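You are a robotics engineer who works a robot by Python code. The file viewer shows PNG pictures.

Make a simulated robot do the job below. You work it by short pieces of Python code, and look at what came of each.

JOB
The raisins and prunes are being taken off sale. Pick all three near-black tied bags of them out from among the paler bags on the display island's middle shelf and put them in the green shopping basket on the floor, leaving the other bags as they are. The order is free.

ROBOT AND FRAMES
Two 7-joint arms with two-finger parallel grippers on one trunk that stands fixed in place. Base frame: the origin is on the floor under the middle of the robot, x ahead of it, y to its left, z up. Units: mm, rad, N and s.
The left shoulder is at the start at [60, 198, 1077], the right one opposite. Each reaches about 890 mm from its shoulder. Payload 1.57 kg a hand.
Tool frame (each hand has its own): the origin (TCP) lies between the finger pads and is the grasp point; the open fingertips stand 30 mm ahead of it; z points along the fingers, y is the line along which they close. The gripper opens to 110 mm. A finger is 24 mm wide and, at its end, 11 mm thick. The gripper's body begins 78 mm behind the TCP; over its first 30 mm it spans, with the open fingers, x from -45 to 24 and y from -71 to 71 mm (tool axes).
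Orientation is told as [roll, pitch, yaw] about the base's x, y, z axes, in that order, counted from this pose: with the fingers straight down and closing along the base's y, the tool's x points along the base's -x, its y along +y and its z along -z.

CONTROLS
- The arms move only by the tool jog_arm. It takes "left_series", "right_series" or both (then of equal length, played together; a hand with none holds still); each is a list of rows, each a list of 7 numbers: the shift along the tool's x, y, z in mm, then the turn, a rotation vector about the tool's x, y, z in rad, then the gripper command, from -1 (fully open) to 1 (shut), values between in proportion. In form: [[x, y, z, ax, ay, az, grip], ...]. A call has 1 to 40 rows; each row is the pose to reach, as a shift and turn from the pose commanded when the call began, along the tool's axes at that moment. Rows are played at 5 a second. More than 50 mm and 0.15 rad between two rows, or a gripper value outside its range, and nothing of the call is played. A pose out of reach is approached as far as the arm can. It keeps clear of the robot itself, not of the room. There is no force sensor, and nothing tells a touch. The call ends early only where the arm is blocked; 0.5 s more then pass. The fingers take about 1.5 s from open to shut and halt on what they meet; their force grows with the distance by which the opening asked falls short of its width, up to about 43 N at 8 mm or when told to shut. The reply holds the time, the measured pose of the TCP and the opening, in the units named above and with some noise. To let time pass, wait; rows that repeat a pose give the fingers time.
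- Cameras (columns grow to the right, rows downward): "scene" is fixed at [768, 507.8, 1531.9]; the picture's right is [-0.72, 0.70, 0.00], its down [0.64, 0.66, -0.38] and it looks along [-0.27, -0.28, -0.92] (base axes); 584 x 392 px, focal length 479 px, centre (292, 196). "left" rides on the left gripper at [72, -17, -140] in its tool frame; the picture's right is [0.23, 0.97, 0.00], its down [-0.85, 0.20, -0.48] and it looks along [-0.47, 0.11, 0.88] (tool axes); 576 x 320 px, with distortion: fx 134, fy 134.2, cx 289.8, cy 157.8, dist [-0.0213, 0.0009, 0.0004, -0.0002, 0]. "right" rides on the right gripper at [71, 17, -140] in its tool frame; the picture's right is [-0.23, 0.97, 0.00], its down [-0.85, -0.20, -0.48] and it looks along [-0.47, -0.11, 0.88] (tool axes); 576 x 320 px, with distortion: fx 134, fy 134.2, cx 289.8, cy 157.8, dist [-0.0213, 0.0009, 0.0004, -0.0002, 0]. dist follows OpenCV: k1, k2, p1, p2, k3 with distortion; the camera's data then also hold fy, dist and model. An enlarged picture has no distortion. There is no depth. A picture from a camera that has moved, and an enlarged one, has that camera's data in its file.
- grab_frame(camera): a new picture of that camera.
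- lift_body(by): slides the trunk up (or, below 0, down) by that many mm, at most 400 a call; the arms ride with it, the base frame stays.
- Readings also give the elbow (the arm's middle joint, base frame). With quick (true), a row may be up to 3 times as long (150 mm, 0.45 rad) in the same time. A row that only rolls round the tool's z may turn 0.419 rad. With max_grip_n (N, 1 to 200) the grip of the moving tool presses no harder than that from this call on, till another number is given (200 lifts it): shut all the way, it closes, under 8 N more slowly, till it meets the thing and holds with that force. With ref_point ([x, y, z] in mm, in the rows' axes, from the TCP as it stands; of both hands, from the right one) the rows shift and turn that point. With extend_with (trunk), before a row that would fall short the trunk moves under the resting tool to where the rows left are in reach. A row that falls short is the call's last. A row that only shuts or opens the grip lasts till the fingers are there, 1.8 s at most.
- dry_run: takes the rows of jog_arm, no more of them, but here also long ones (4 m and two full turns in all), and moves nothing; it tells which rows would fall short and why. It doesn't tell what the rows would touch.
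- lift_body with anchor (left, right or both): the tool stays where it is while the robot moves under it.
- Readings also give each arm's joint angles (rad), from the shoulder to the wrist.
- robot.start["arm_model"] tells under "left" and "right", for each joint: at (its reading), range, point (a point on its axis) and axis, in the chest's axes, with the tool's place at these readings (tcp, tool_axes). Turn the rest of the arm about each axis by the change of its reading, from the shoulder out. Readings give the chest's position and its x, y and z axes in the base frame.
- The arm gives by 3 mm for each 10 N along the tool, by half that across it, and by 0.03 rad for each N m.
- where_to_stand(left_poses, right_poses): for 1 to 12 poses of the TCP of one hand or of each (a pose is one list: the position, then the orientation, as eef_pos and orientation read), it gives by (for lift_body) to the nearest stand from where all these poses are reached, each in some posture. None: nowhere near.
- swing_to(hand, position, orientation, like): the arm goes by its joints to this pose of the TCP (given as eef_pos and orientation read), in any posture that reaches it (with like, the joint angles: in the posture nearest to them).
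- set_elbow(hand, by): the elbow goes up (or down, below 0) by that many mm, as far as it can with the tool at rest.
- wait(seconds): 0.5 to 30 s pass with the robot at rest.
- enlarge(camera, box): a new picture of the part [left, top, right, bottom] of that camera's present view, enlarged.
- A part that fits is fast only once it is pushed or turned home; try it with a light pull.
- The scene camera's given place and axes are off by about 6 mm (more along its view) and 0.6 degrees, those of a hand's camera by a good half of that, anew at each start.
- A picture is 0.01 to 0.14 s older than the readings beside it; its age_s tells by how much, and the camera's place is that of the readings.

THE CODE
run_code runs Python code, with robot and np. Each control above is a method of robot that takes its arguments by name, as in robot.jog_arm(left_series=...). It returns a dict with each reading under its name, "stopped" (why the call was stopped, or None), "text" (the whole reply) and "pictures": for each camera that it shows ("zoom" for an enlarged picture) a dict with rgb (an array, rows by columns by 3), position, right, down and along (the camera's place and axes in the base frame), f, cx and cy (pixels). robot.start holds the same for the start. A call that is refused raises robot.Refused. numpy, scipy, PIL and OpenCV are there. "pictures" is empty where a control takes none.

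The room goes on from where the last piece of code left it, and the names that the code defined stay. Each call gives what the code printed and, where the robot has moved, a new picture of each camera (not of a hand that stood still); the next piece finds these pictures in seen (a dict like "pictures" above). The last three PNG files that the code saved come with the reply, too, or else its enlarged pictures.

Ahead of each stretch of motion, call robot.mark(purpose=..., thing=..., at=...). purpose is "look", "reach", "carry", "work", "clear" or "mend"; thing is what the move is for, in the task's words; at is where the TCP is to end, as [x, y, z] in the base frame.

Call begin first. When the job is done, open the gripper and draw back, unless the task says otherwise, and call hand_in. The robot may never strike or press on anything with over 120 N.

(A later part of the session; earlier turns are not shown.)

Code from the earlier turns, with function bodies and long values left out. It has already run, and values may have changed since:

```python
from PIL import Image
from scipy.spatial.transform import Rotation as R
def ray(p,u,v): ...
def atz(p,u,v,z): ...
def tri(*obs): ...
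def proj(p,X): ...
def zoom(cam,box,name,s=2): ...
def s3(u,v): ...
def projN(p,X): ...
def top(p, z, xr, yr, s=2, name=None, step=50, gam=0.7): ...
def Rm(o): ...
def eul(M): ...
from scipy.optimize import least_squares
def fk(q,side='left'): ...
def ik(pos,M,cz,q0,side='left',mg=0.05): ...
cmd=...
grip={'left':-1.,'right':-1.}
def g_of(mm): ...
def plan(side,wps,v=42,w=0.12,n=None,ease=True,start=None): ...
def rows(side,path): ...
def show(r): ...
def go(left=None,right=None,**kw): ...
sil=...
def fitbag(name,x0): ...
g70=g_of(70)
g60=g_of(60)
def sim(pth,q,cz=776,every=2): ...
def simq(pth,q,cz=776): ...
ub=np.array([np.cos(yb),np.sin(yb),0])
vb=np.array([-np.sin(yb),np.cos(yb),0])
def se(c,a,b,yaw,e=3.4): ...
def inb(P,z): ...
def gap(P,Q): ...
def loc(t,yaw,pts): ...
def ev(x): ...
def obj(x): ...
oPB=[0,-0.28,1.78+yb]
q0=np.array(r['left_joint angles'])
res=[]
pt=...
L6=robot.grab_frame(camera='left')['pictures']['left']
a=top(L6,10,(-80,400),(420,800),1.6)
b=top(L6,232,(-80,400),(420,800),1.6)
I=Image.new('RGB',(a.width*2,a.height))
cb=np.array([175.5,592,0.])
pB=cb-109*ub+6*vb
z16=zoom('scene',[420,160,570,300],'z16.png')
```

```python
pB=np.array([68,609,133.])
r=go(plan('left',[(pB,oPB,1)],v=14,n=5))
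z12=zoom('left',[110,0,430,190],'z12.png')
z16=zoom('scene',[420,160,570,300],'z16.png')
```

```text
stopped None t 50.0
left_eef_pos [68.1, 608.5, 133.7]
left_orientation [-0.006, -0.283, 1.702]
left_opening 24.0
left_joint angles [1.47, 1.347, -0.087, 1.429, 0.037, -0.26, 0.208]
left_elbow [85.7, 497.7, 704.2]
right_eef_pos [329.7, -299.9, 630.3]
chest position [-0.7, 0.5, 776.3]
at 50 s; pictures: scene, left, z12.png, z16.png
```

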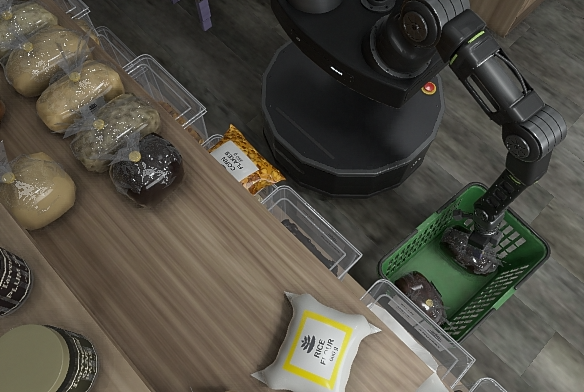

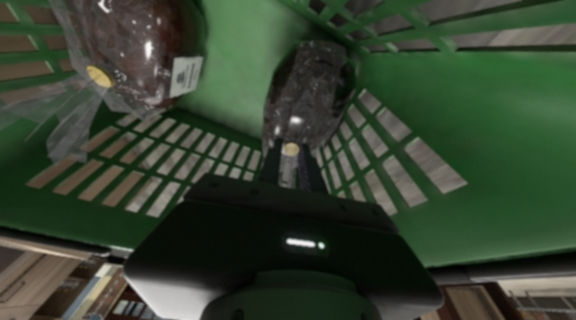

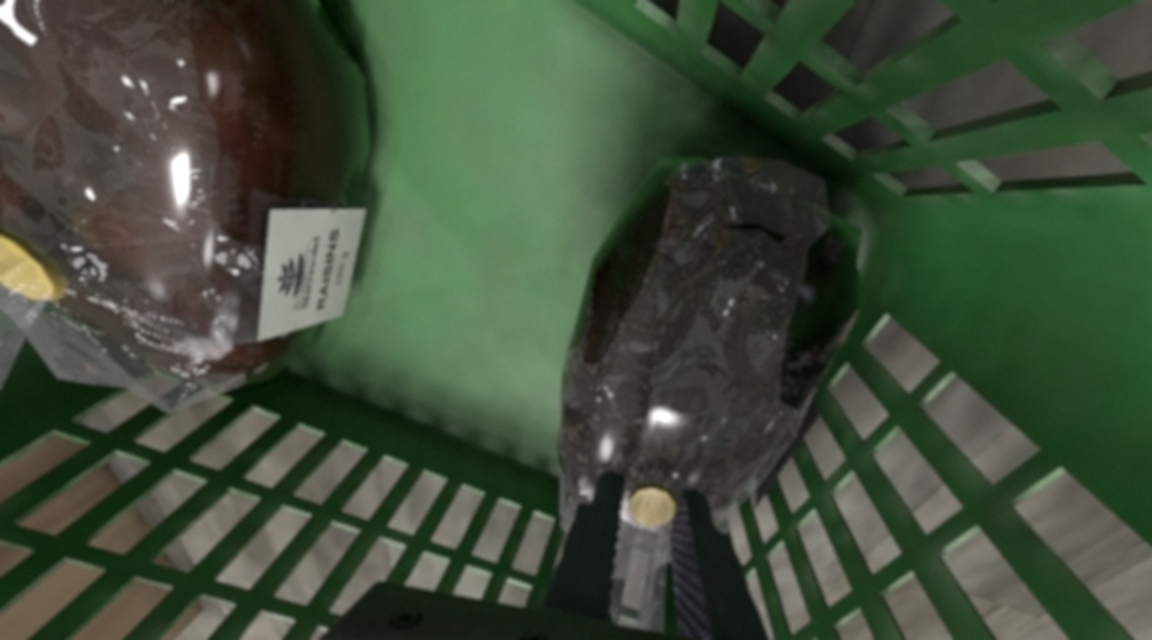

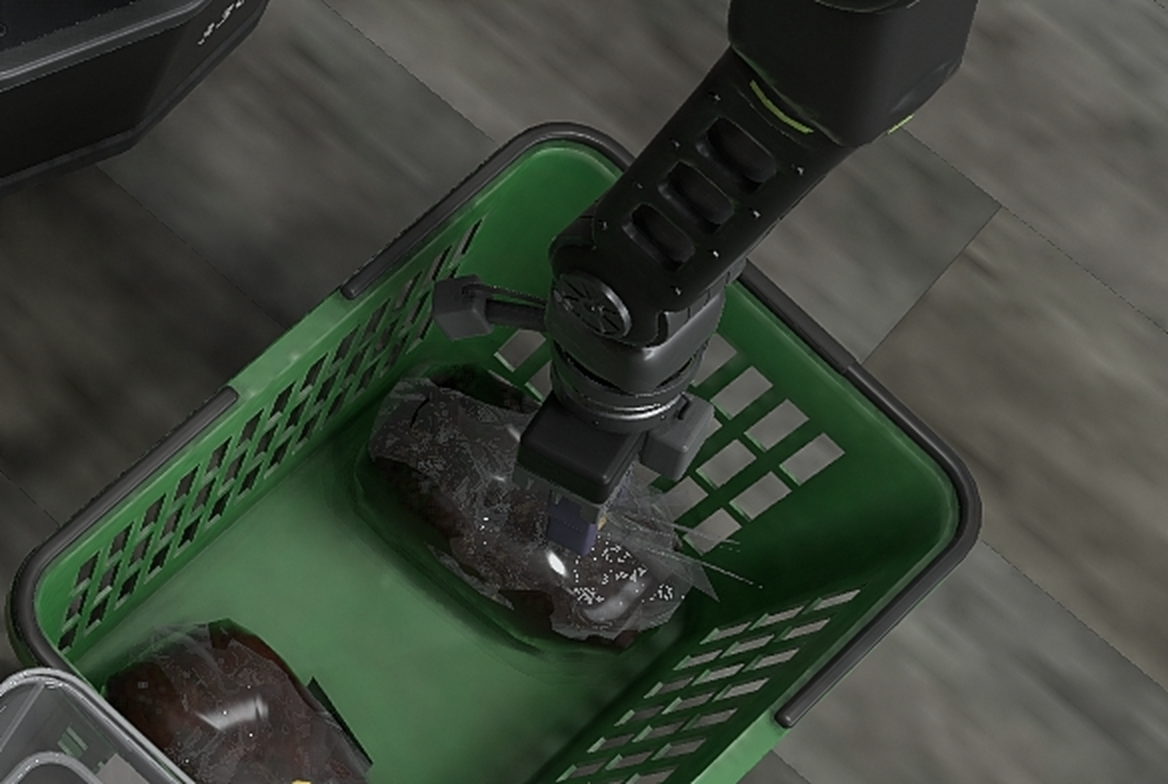

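```python
oA=[0,-0.38,0];zA=Rm(oA)[:,2]
kA=np.array([690,16.5,738.]);gA=kA+np.array([-7,0,24])
preA=gA-60*zA
q0=np.array(r['left_joint angles'])
p0,M0=cmd['left'];op=[(p0.copy(),M0.copy(),g60)];grip['left']=g60
pt=plan('left',[([72,598,200],oPB,g60),([90,598,330],[0,-0.28,1.65],g60),([275,605,565],[0,-0.28,1.15],g70),([440,400,790],[0,-0.32,0.5],g70),([570,100,865],[0,-0.38,0.05],g70),([622,22,860],oA,g70),(preA,oA,g70)],v=45)
print(len(pt),preA);q=sim(pt,q0,777);Q=simq(pt,q0,777);print(np.abs(np.diff(Q,axis=0)).max())
print(robot.dry_run(left_series=rows('left',op+pt))['text'])
```

```text
33 [660.74477184  16.5        817.71987813]
[ 69. 605. 150.] [ 1.46  1.3  -0.1   1.5   0.05 -0.28  0.21] 0.0 [ 93. 502. 718.]
[ 74. 598. 225.] [ 1.43  1.05 -0.11  1.78  0.05 -0.31  0.2 ] 0.0 [ 98. 507. 795.]
[ 86. 598. 312.] [ 1.37  0.78 -0.13  2.01  0.05 -0.26  0.18] 0.0 [104. 489. 879.]
[119. 599. 392.] [ 1.22  0.52 -0.22  2.15  0.07 -0.14  0.13] 0.0 [118. 450. 952.]
[174. 602. 459.] [ 0.86  0.35 -0.46  2.18  0.06  0.03  0.11] 0.0 [ 138.  401. 1000.]
[236. 604. 520.] [ 0.5   0.24 -0.69  2.13 -0.12  0.23  0.23] 0.0 [ 137.  363. 1030.]
[291. 602. 587.] [ 0.35  0.11 -0.68  2.04 -0.29  0.45  0.29] 0.0 [ 112.  343. 1048.]
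[336. 569. 653.] [ 0.24 -0.04 -0.58  2.01 -0.44  0.65  0.35] 0.0 [  74.  327. 1060.]
[374. 515. 711.] [ 0.15 -0.15 -0.44  2.   -0.52  0.83  0.39] 0.0 [  45.  318. 1064.]
[410. 453. 760.] [ 0.06 -0.19 -0.3   1.97 -0.54  0.97  0.42] 0.0 [  35.  314. 1065.]
[449. 385. 797.] [-0.03 -0.16 -0.19  1.91 -0.52  1.06  0.44] 0.0 [  47.  312. 1066.]
[483. 310. 825.] [-0.13 -0.09 -0.08  1.83 -0.52  1.12  0.48] 0.0 [  69.  307. 1068.]
[513. 231. 848.] [-0.22  0.02  0.02  1.73 -0.52  1.17  0.53] 0.0 [ 101.  295. 1070.]
[545. 151. 862.] [-0.31  0.18  0.09  1.58 -0.54  1.21  0.57] 0.0 [ 146.  272. 1067.]
[584.  73. 865.] [-0.4   0.4   0.12  1.34 -0.56  1.26  0.6 ] 0.0 [ 200.  232. 1053.]
[636.  19. 851.] [-0.44  0.67  0.13  1.02 -0.58  1.32  0.57] 0.0 [ 257.  183. 1018.]
[661.  16. 818.] [-0.41  0.75  0.12  0.97 -0.58  1.27  0.56] 0.0 [ 276.  175. 1000.]
0.20325482872561285
every row is in reach
at 50 s; pictures: scene
```

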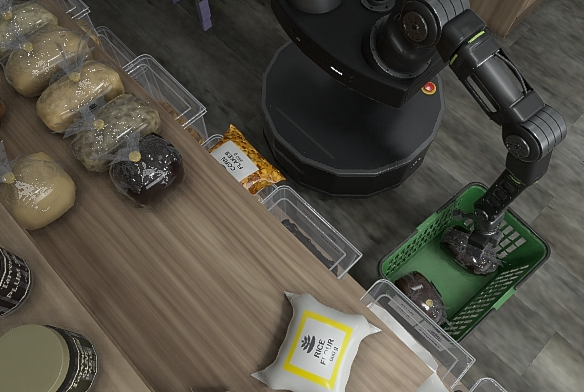

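```python
robot.mark(purpose='clear',thing='near-black bag of prunes, left in the green basket',at=[72,598,200])
r=go(op)
pt=plan('left',[([72,598,200],oPB,g60),([90,598,330],[0,-0.28,1.65],g60),([275,605,565],[0,-0.28,1.15],g70),([440,400,785],[0,-0.32,0.5],g70),([570,100,848],[0,-0.38,0.05],g70),([625,21,843],oA,g70),(preA,oA,g70)],v=45)
robot.mark(purpose='reach',thing='last near-black bag (right one), by its tied neck',at=gA.round().tolist())
r=go(pt)
L7=robot.grab_frame(camera='left')['pictures']['left']
z9=zoom('left',[180,70,400,200],'z9.png')
z10=zoom('scene',[70,90,210,220],'z10.png')
z16=zoom('scene',[350,160,584,392],'z16.png')
```

```text
stopped None t 51.2
left_eef_pos [66.1, 608.9, 134.1]
left_orientation [0.002, -0.275, 1.7]
left_opening 60.1
left_joint angles [1.464, 1.351, -0.096, 1.422, 0.045, -0.248, 0.208]
left_elbow [89.0, 498.8, 701.0]
right_eef_pos [329.7, -300.0, 630.3]
chest position [-0.7, 0.4, 776.3]
stopped None t 58.7
left_eef_pos [658.9, 15.4, 818.8]
left_orientation [0.003, -0.383, -0.004]
left_opening 69.7
left_joint angles [-0.538, 0.74, -0.11, 0.984, -0.419, 1.234, 0.494]
left_elbow [260.9, 161.5, 1008.2]
right_eef_pos [329.4, -300.3, 628.5]
chest position [1.9, 0.2, 776.3]
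at 59 s; pictures: scene, left, z9.png, z10.png, z16.png
```

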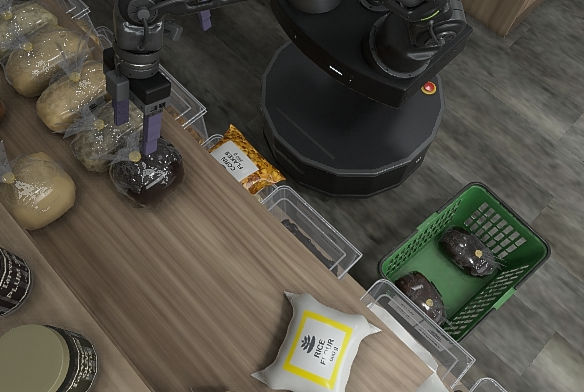

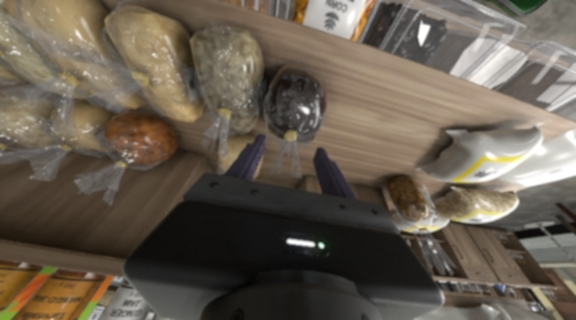

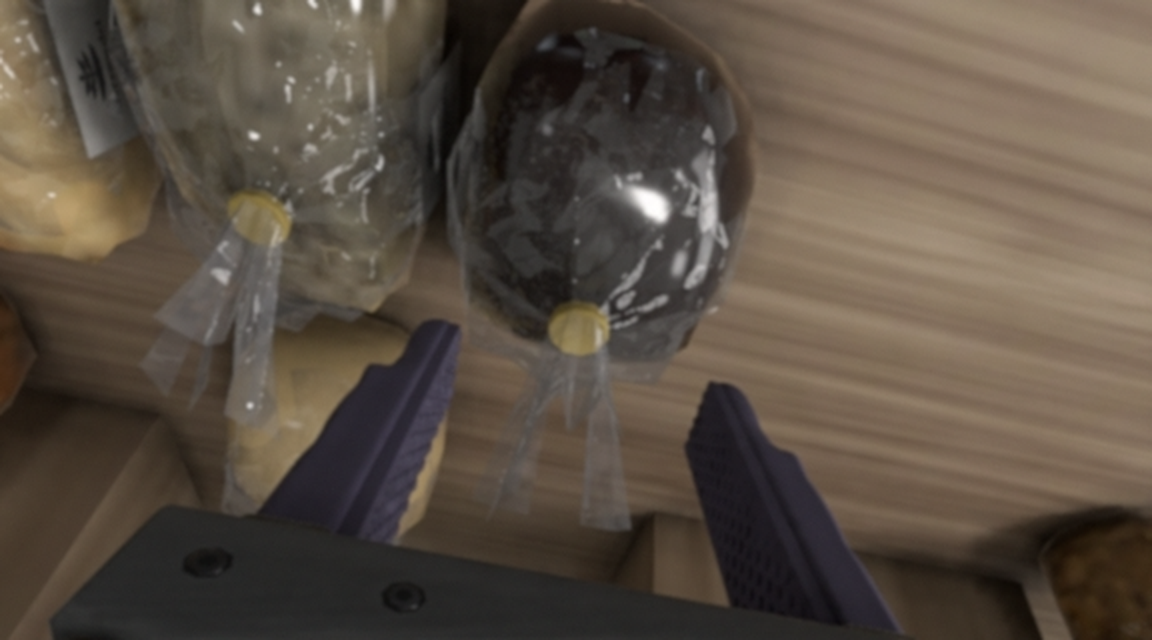

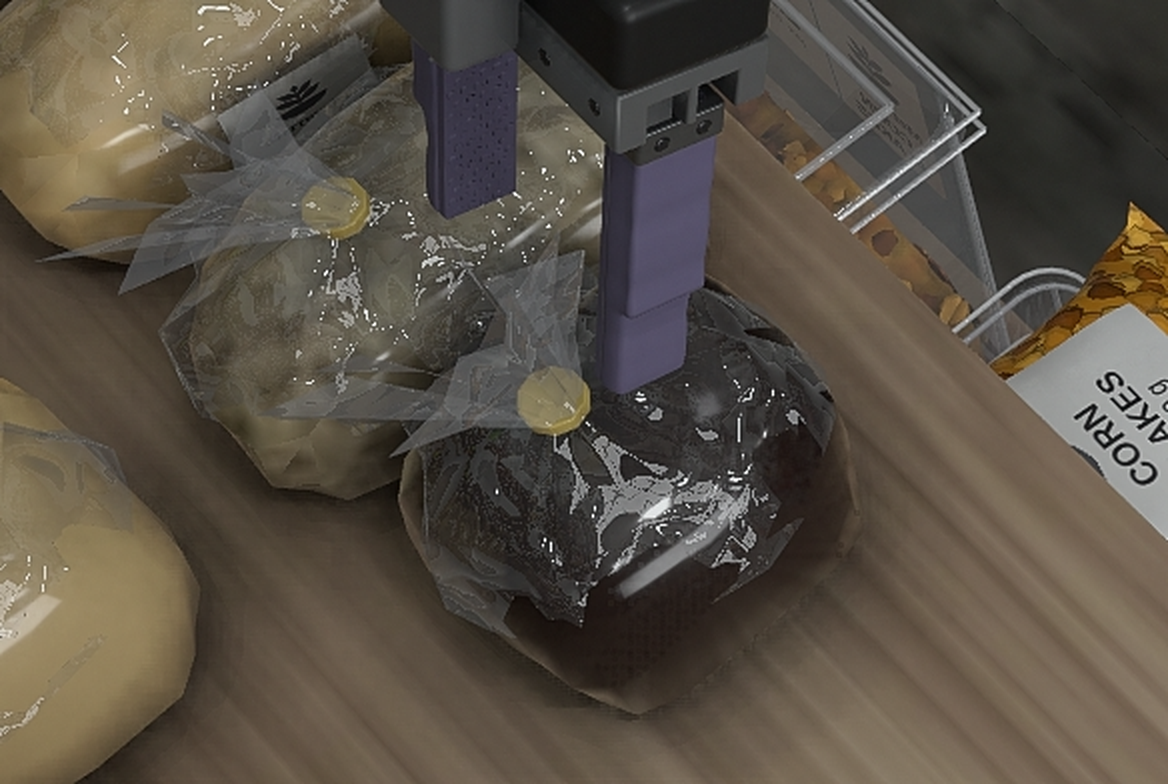

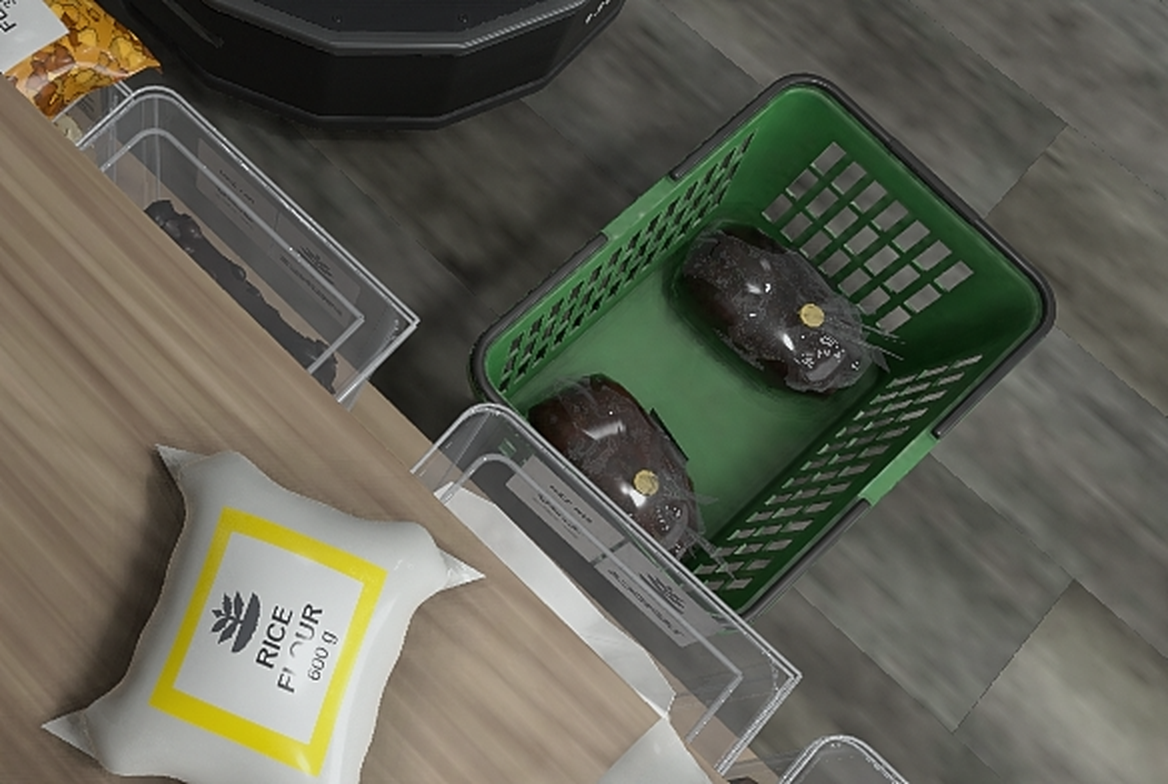

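```python
p=np.array(r['left_eef_pos']);M=Rm(r['left_orientation'])
print(z9['f'],z10['f'])
for nm,z in (('z9',z9),('z10',z10)):
    print(nm,[(t,proj(z,p+M@np.array(t)).round().tolist()) for t in ([12,35,30],[-12,35,30],[12,46,30],[-12,46,30],[12,-35,30],[-12,-35,30])])
print('A',tri((z9,579-5,328-18),(z10,553+15,400+5)),tri((z9,579,328),(z10,553,400)))
print('tuft',tri((z9,487,517),(z10,265,415)),tri((z9,630,528),(z10,390,456)))
top(z16,45,(-40,400),(440,760),2.5,'t9.png',step=25)
```

```text
646.0 2890.2
z9 [([12, 35, 30], [705.0, 366.0]), ([-12, 35, 30], [679.0, 439.0]), ([12, 46, 30], [741.0, 375.0]), ([-12, 46, 30], [714.0, 446.0]), ([12, -35, 30], [459.0, 312.0]), ([-12, -35, 30], [447.0, 390.0])]
z10 [([12, 35, 30], [675.0, 343.0]), ([-12, 35, 30], [605.0, 376.0]), ([12, 46, 30], [698.0, 367.0]), ([-12, 46, 30], [628.0, 400.0]), ([12, -35, 30], [531.0, 195.0]), ([-12, -35, 30], [460.0, 224.0])]
A (array([688.9,  14.8, 738.3]), [0.1, 0.1]) (array([691.2,  16.6, 746.1]), [1.4, 1.4])
tuft (array([756.9,  -4.7, 791.6]), [4.6, 4.6]) (array([736.3,  42.4, 801.8]), [9.6, 9.6])
at 59 s; pictures: t9.png
```

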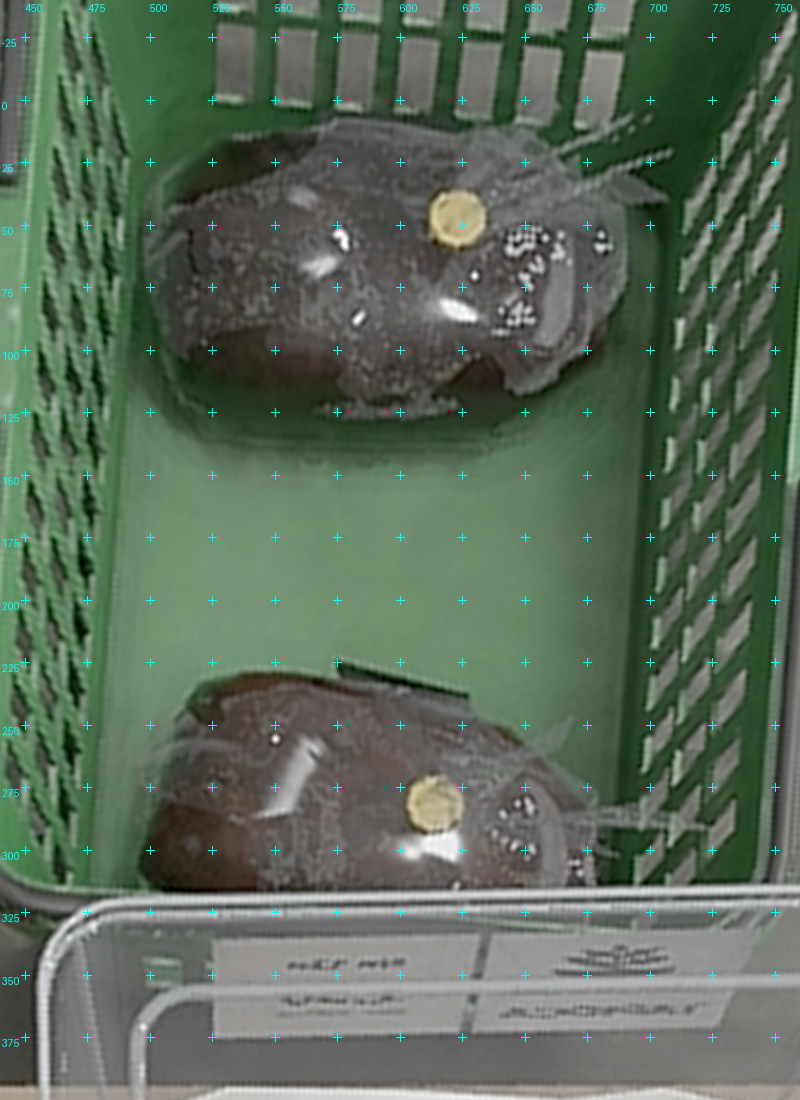

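```python
gA=np.array([682.5,15,762.5])
pth=plan('left',[(gA,oA,g_of(54))],v=22,n=4)
pth+=[(pth[-1][0],pth[-1][1],1.0)]
r=go(pth)
gA_meas=np.array(r['left_eef_pos'])
z9=zoom('left',[220,100,360,200],'z9.png')
if 15<r['left_opening']<32:
    robot.mark(purpose='carry',thing='last near-black bag into the green basket',at=[180,615,145])
    r=go(plan('left',[([674,24,810],oA,1)],v=16,n=5))
    LA=robot.grab_frame(camera='left')['pictures']['left']
    z18=zoom('left',[210,30,390,180],'z18.png')
    z10=zoom('scene',[70,90,210,220],'z10.png')
```

```text
stopped None t 60.4
left_eef_pos [682.4, 14.4, 768.9]
left_orientation [-0.012, -0.388, 0.005]
left_opening 33.4
left_joint angles [-0.489, 0.817, -0.112, 0.993, -0.408, 1.127, 0.492]
left_elbow [280.4, 154.5, 988.7]
right_eef_pos [329.3, -300.3, 628.3]
chest position [1.0, -0.4, 777.1]
at 60 s; pictures: scene, left, z9.png
```

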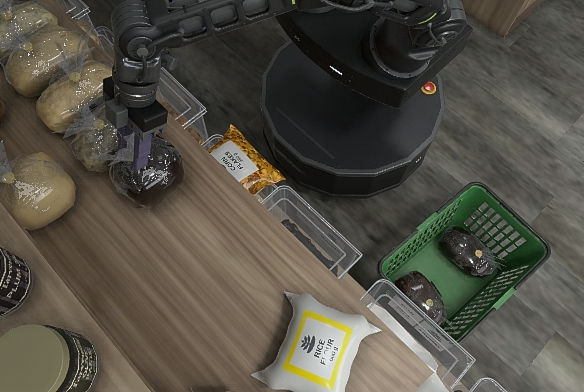

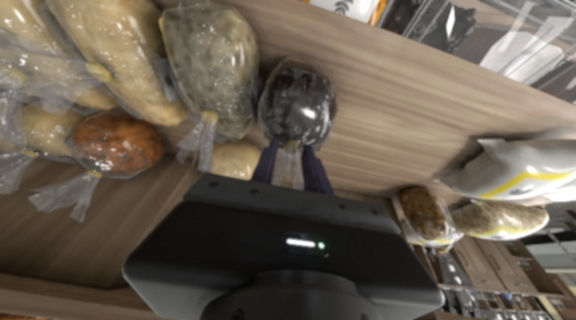

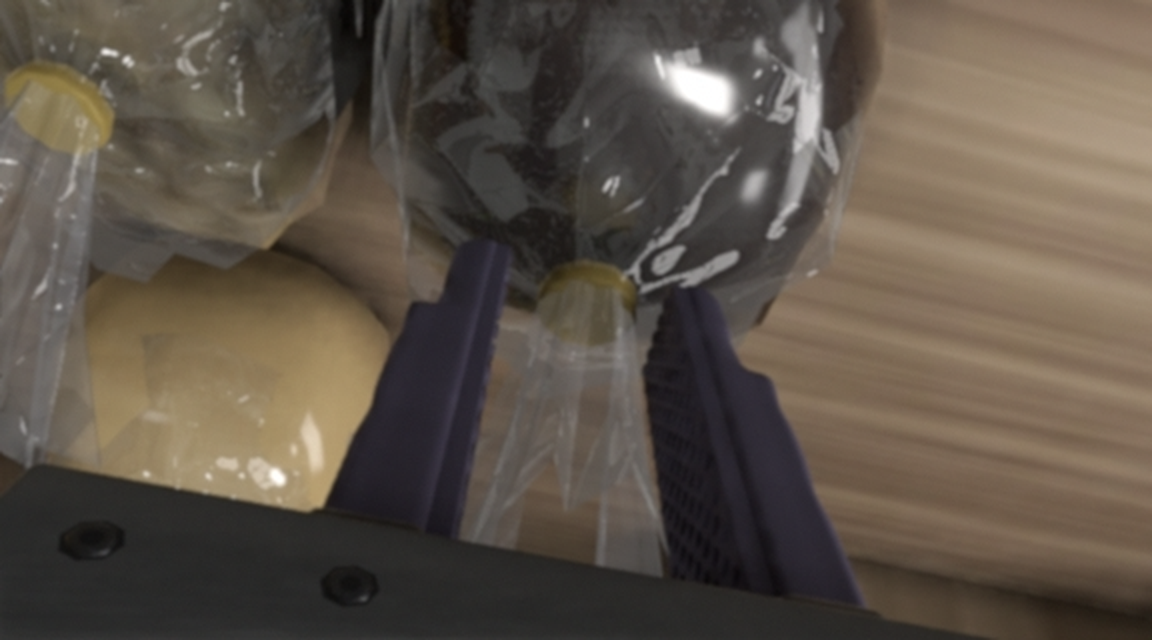

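```python
robot.mark(purpose='carry',thing='last near-black bag into the green basket',at=[180,615,145])
r=go(plan('left',[([675,22,808],oA,1)],v=15,n=5))
LA=robot.grab_frame(camera='left')['pictures']['left']
z9=zoom('left',[220,100,360,200],'z9.png')
z18=zoom('left',[210,30,390,180],'z18.png')
z10=zoom('scene',[70,90,210,220],'z10.png')
```

```text
stopped None t 61.8
left_eef_pos [672.1, 21.0, 808.2]
left_orientation [0.0, -0.38, -0.001]
left_opening 33.4
left_joint angles [-0.506, 0.789, -0.11, 0.922, -0.407, 1.236, 0.463]
left_elbow [276.7, 157.6, 994.5]
right_eef_pos [329.4, -300.3, 628.6]
chest position [0.6, -0.4, 778.0]
at 62 s; pictures: scene, left, z9.png, z18.png, z10.png
```

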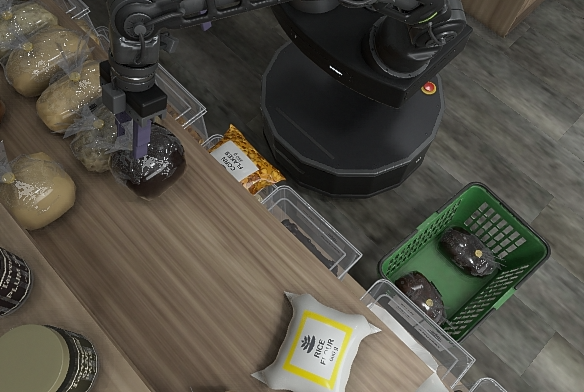

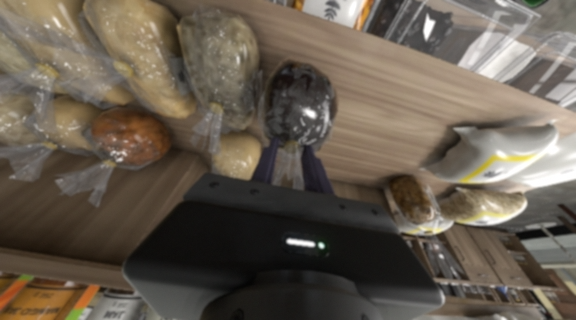

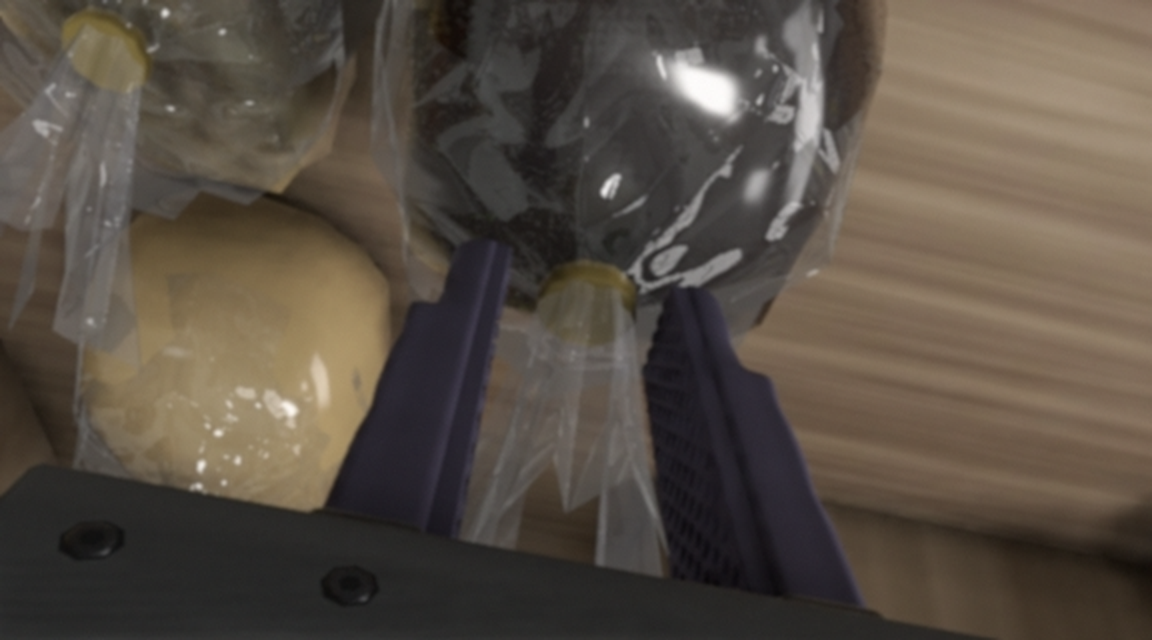

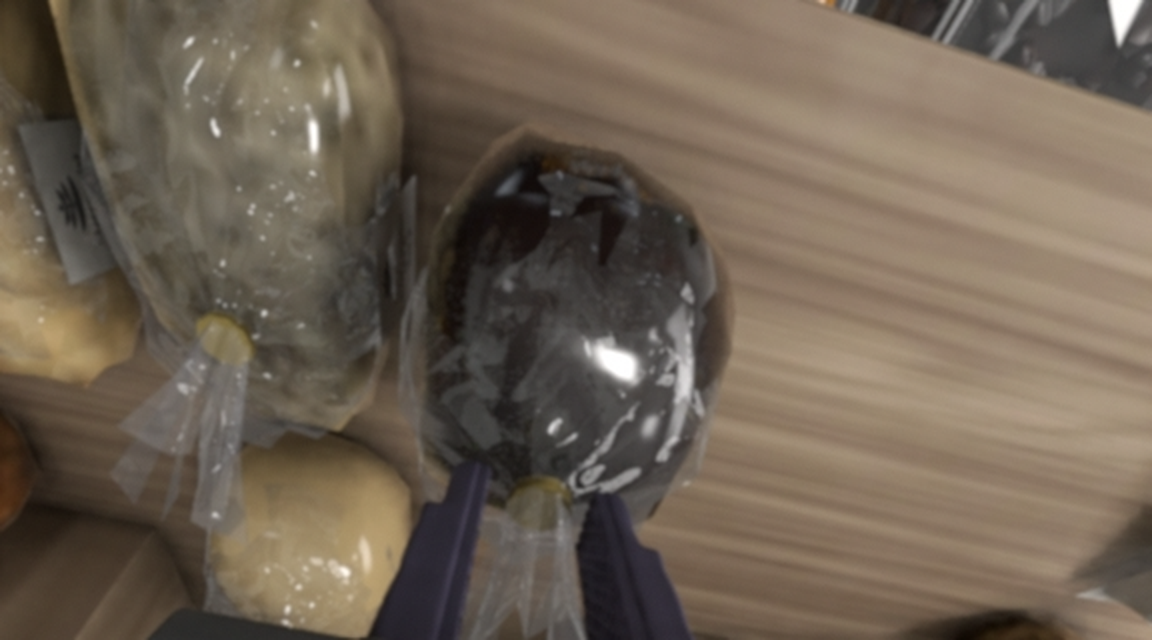

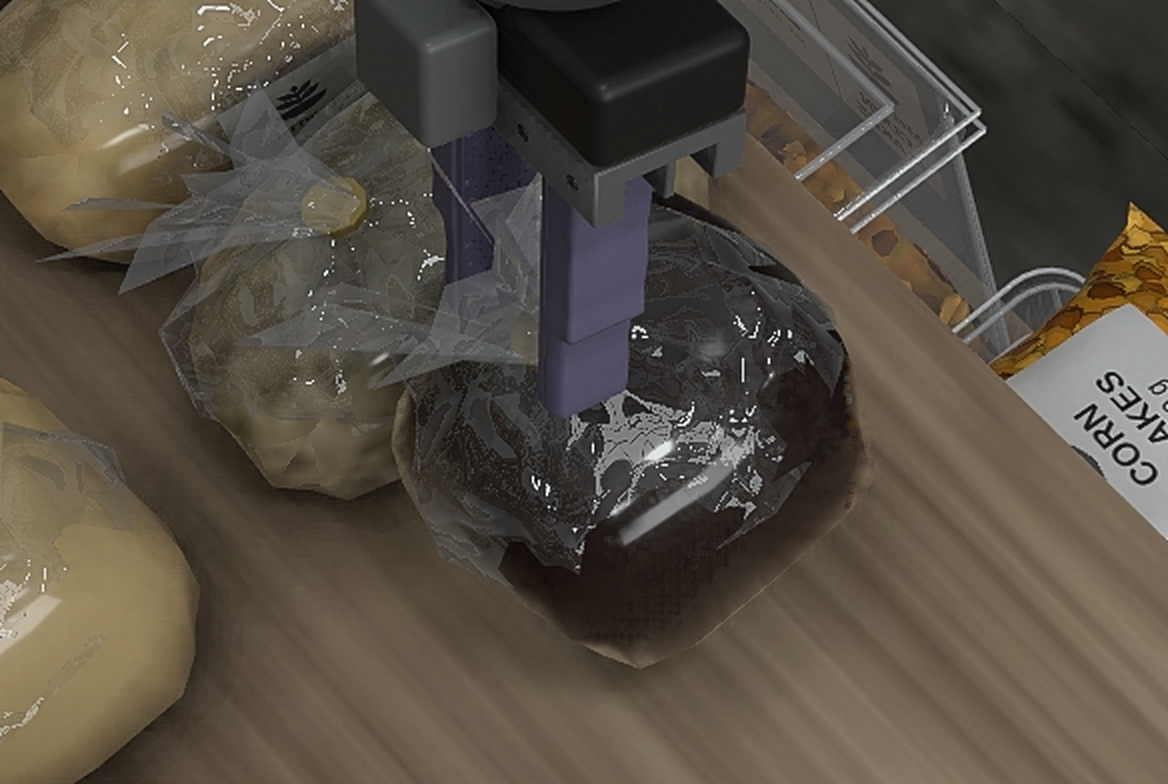

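```python
oPA=[0,-0.35,np.pi/2-0.08]
pA=np.array([180,612,154.])
q0=np.array(r['left_joint angles'])
pt=plan('left',[([615,100,835],[0,-0.38,0.08],1),([450,400,795],[0,-0.36,0.65],1),([290,595,590],[0,-0.35,1.25],1),([pA[0],pA[1]-6,390],oPA,1)],v=42)
Q=simq(pt,q0,777);print(len(pt),np.abs(np.diff(Q,axis=0)).max(),Q[-1].round(2),Q[:,5].max())
d=robot.dry_run(left_series=rows('left',pt))['text'];print(d)
if 'every row is in reach' in d and np.abs(np.diff(Q,axis=0)).max()<0.26:
    r=go(pt)
    L8=robot.grab_frame(camera='left')['pictures']['left']
    z12=zoom('left',[130,0,450,190],'z12.png')
    z16=zoom('scene',[350,160,584,392],'z16.png')
    a=top(L8,50,(-40,400),(420,800),1.6,step=25);b=top(L8,232,(-40,400),(420,800),1.6)
    I=Image.new('RGB',(a.width*2,a.height));I.paste(a,(0,0));I.paste(b,(a.width,0));I.save('t7.png')
```

```text
27 0.14442254068496596 [ 0.72  0.65 -0.61  2.12 -0.42 -0.22  0.82] 1.236
every row is in reach
stopped None t 67.9
left_eef_pos [179.3, 607.0, 390.7]
left_orientation [0.006, -0.347, 1.489]
left_opening 33.4
left_joint angles [0.745, 0.637, -0.585, 2.117, -0.363, -0.206, 0.747]
left_elbow [203.0, 424.2, 938.9]
right_eef_pos [328.0, -300.0, 629.5]
chest position [1.8, 1.0, 776.8]
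at 68 s; pictures: scene, left, z12.png, z16.png, t7.png
```

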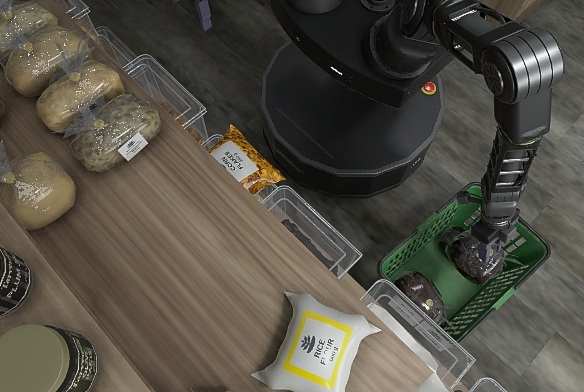

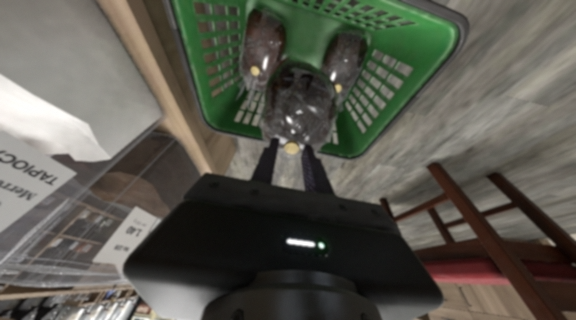

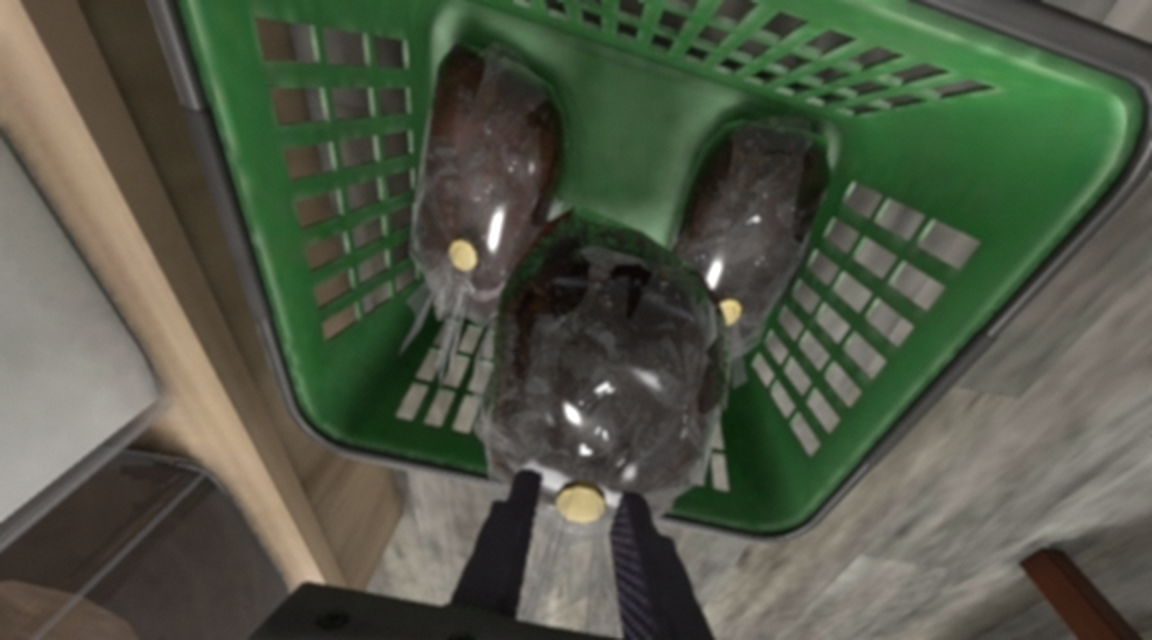

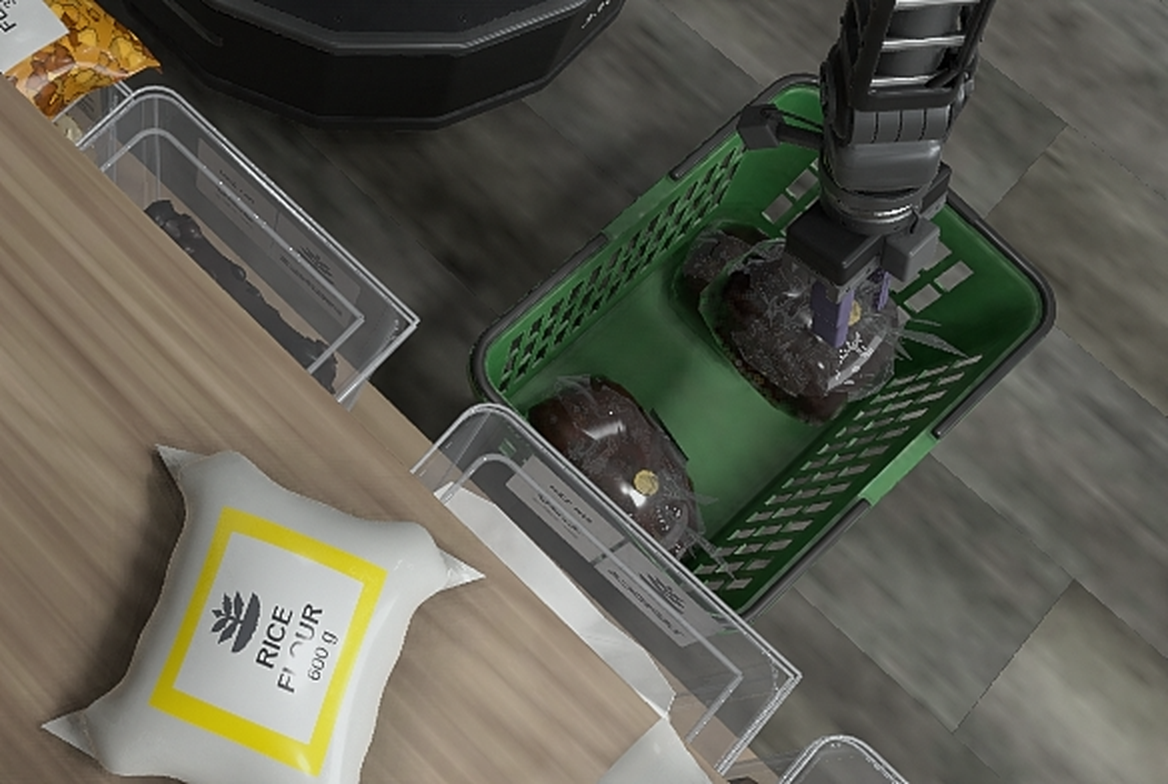

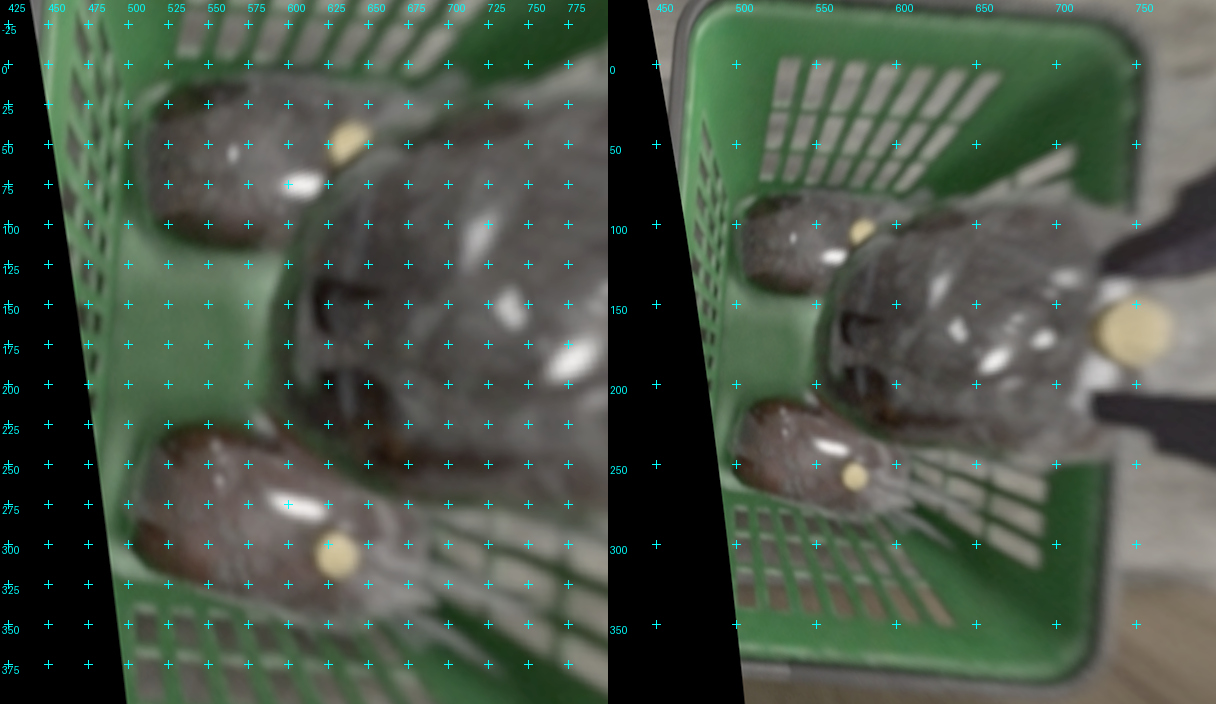

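```python
sil['A2']=[(z12,[(575,210),(540,232),(505,280),(492,340),(485,410),(630,228),(680,255),(715,295),(728,350),(725,410),(700,480)]),
 (z16,[(700,302),(712,275),(740,252),(705,322),(730,365),(775,405),(812,423),(845,410),(890,385),(900,345)])]
rs=[ray(p_,u,v) for p_,pts in sil['A2'] for u,v in pts]
O=np.array([r_[0] for r_ in rs]);D=np.array([r_[1] for r_ in rs])
def f(x):
    c=x[:3];a=np.array([x[4],x[5],48]);Rz=R.from_euler('z',x[3]).as_matrix();e=3.2
    t0=((c-O)*D).sum(1);ts=np.linspace(-90,90,361)
    P=O[:,None]+D[:,None]*(t0[:,None]+ts)[...,None]-c
    F=((np.abs(P@Rz)/a)**e).sum(-1)**(1/e)
    return np.r_[(F.min(1)-1)*55,(c[2]-290)*.5,(x[3]-1.49)*10]
s=least_squares(f,[178,604,290,1.49,67,56],x_scale=[1,1,1,.02,1,1]);print(s.x.round(2),np.sqrt((s.fun**2).mean()))
for z in (410,430,450): print(atz(z16,968,357,z).round(),atz(z16,935,325,z).round())
print([atz(z12,u,v,45).round() for u,v in ((563,130),(560,185),(700,160),(680,215))])
```

```text
[172.98 606.09 287.41   1.51  69.96  59.47] 3.593095569277059
[169. 691. 410.] [167. 661. 410.]
[180. 687. 430.] [178. 658. 430.]
[191. 684. 450.] [188. 655. 450.]
[array([224., 534.,  45.]), array([222., 568.,  45.]), array([114., 536.,  45.]), array([118., 573.,  45.])]
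at 68 s; pictures: none, as the robot has not moved
```

```python
robot.mark(purpose='carry',thing='last near-black bag into the green basket',at=[182,620,156])
r=go(plan('left',[([181,608,260],oPA,1),([182,612,200],oPA,1),([182,618,176],oPA,1)],v=26))
z12=zoom('left',[130,0,450,190],'z12.png')
z16=zoom('scene',[370,170,570,350],'z16.png')
```

```text
stopped None t 70.6
left_eef_pos [181.1, 616.7, 177.8]
left_orientation [0.006, -0.347, 1.489]
left_opening 33.4
left_joint angles [0.955, 1.321, -0.454, 1.532, -0.225, -0.311, 0.787]
left_elbow [222.7, 455.4, 731.1]
right_eef_pos [328.1, -300.0, 629.6]
chest position [1.9, 1.1, 776.8]
at 71 s; pictures: scene, left, z12.png, z16.png
```

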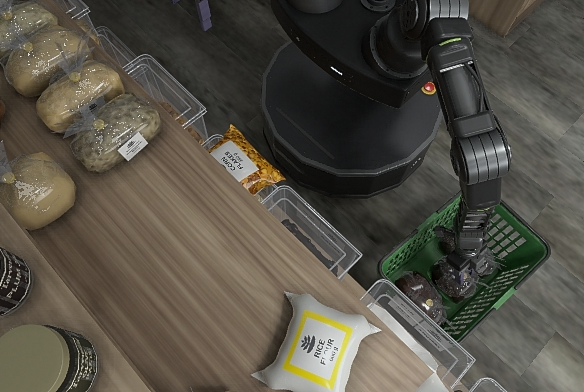

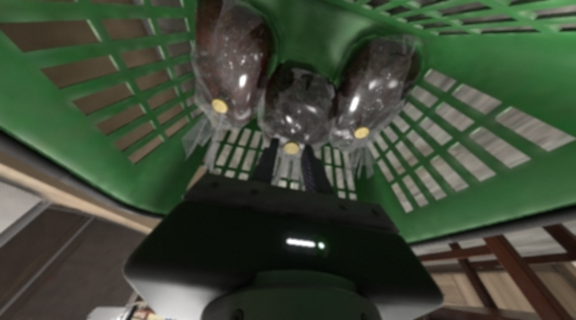

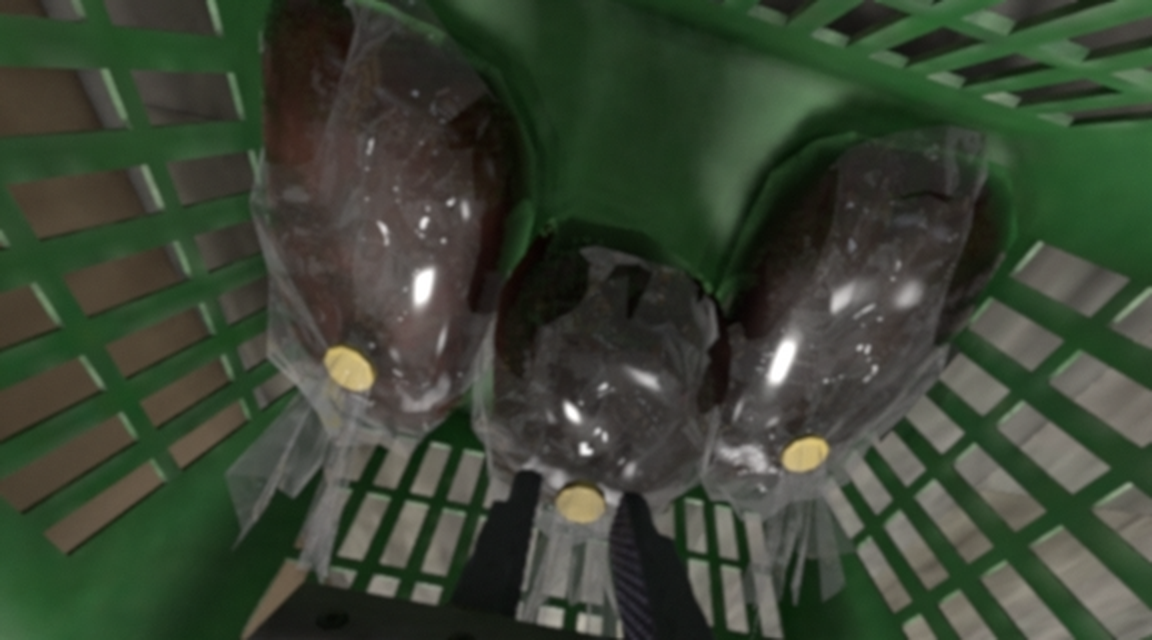

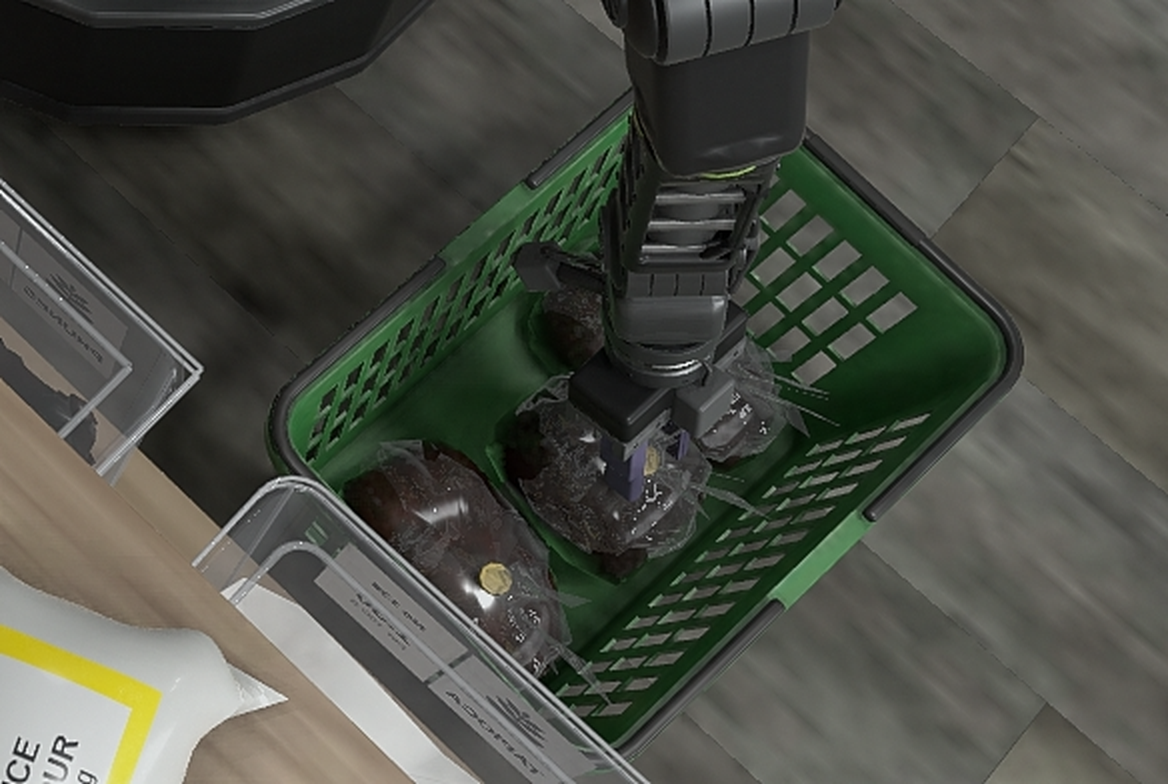

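```python
r=go(plan('left',[([183.5,621,155],oPA,1)],v=10,n=4))
z12=zoom('left',[130,0,450,190],'z12.png')
z16=zoom('scene',[370,170,570,350],'z16.png')
```

```text
stopped None t 71.6
left_eef_pos [181.9, 620.1, 156.3]
left_orientation [-0.001, -0.348, 1.49]
left_opening 33.6
left_joint angles [0.983, 1.384, -0.442, 1.443, -0.223, -0.29, 0.787]
left_elbow [220.8, 457.2, 709.9]
right_eef_pos [328.1, -300.1, 629.6]
chest position [1.8, 1.0, 776.9]
at 72 s; pictures: scene, left, z12.png, z16.png
```

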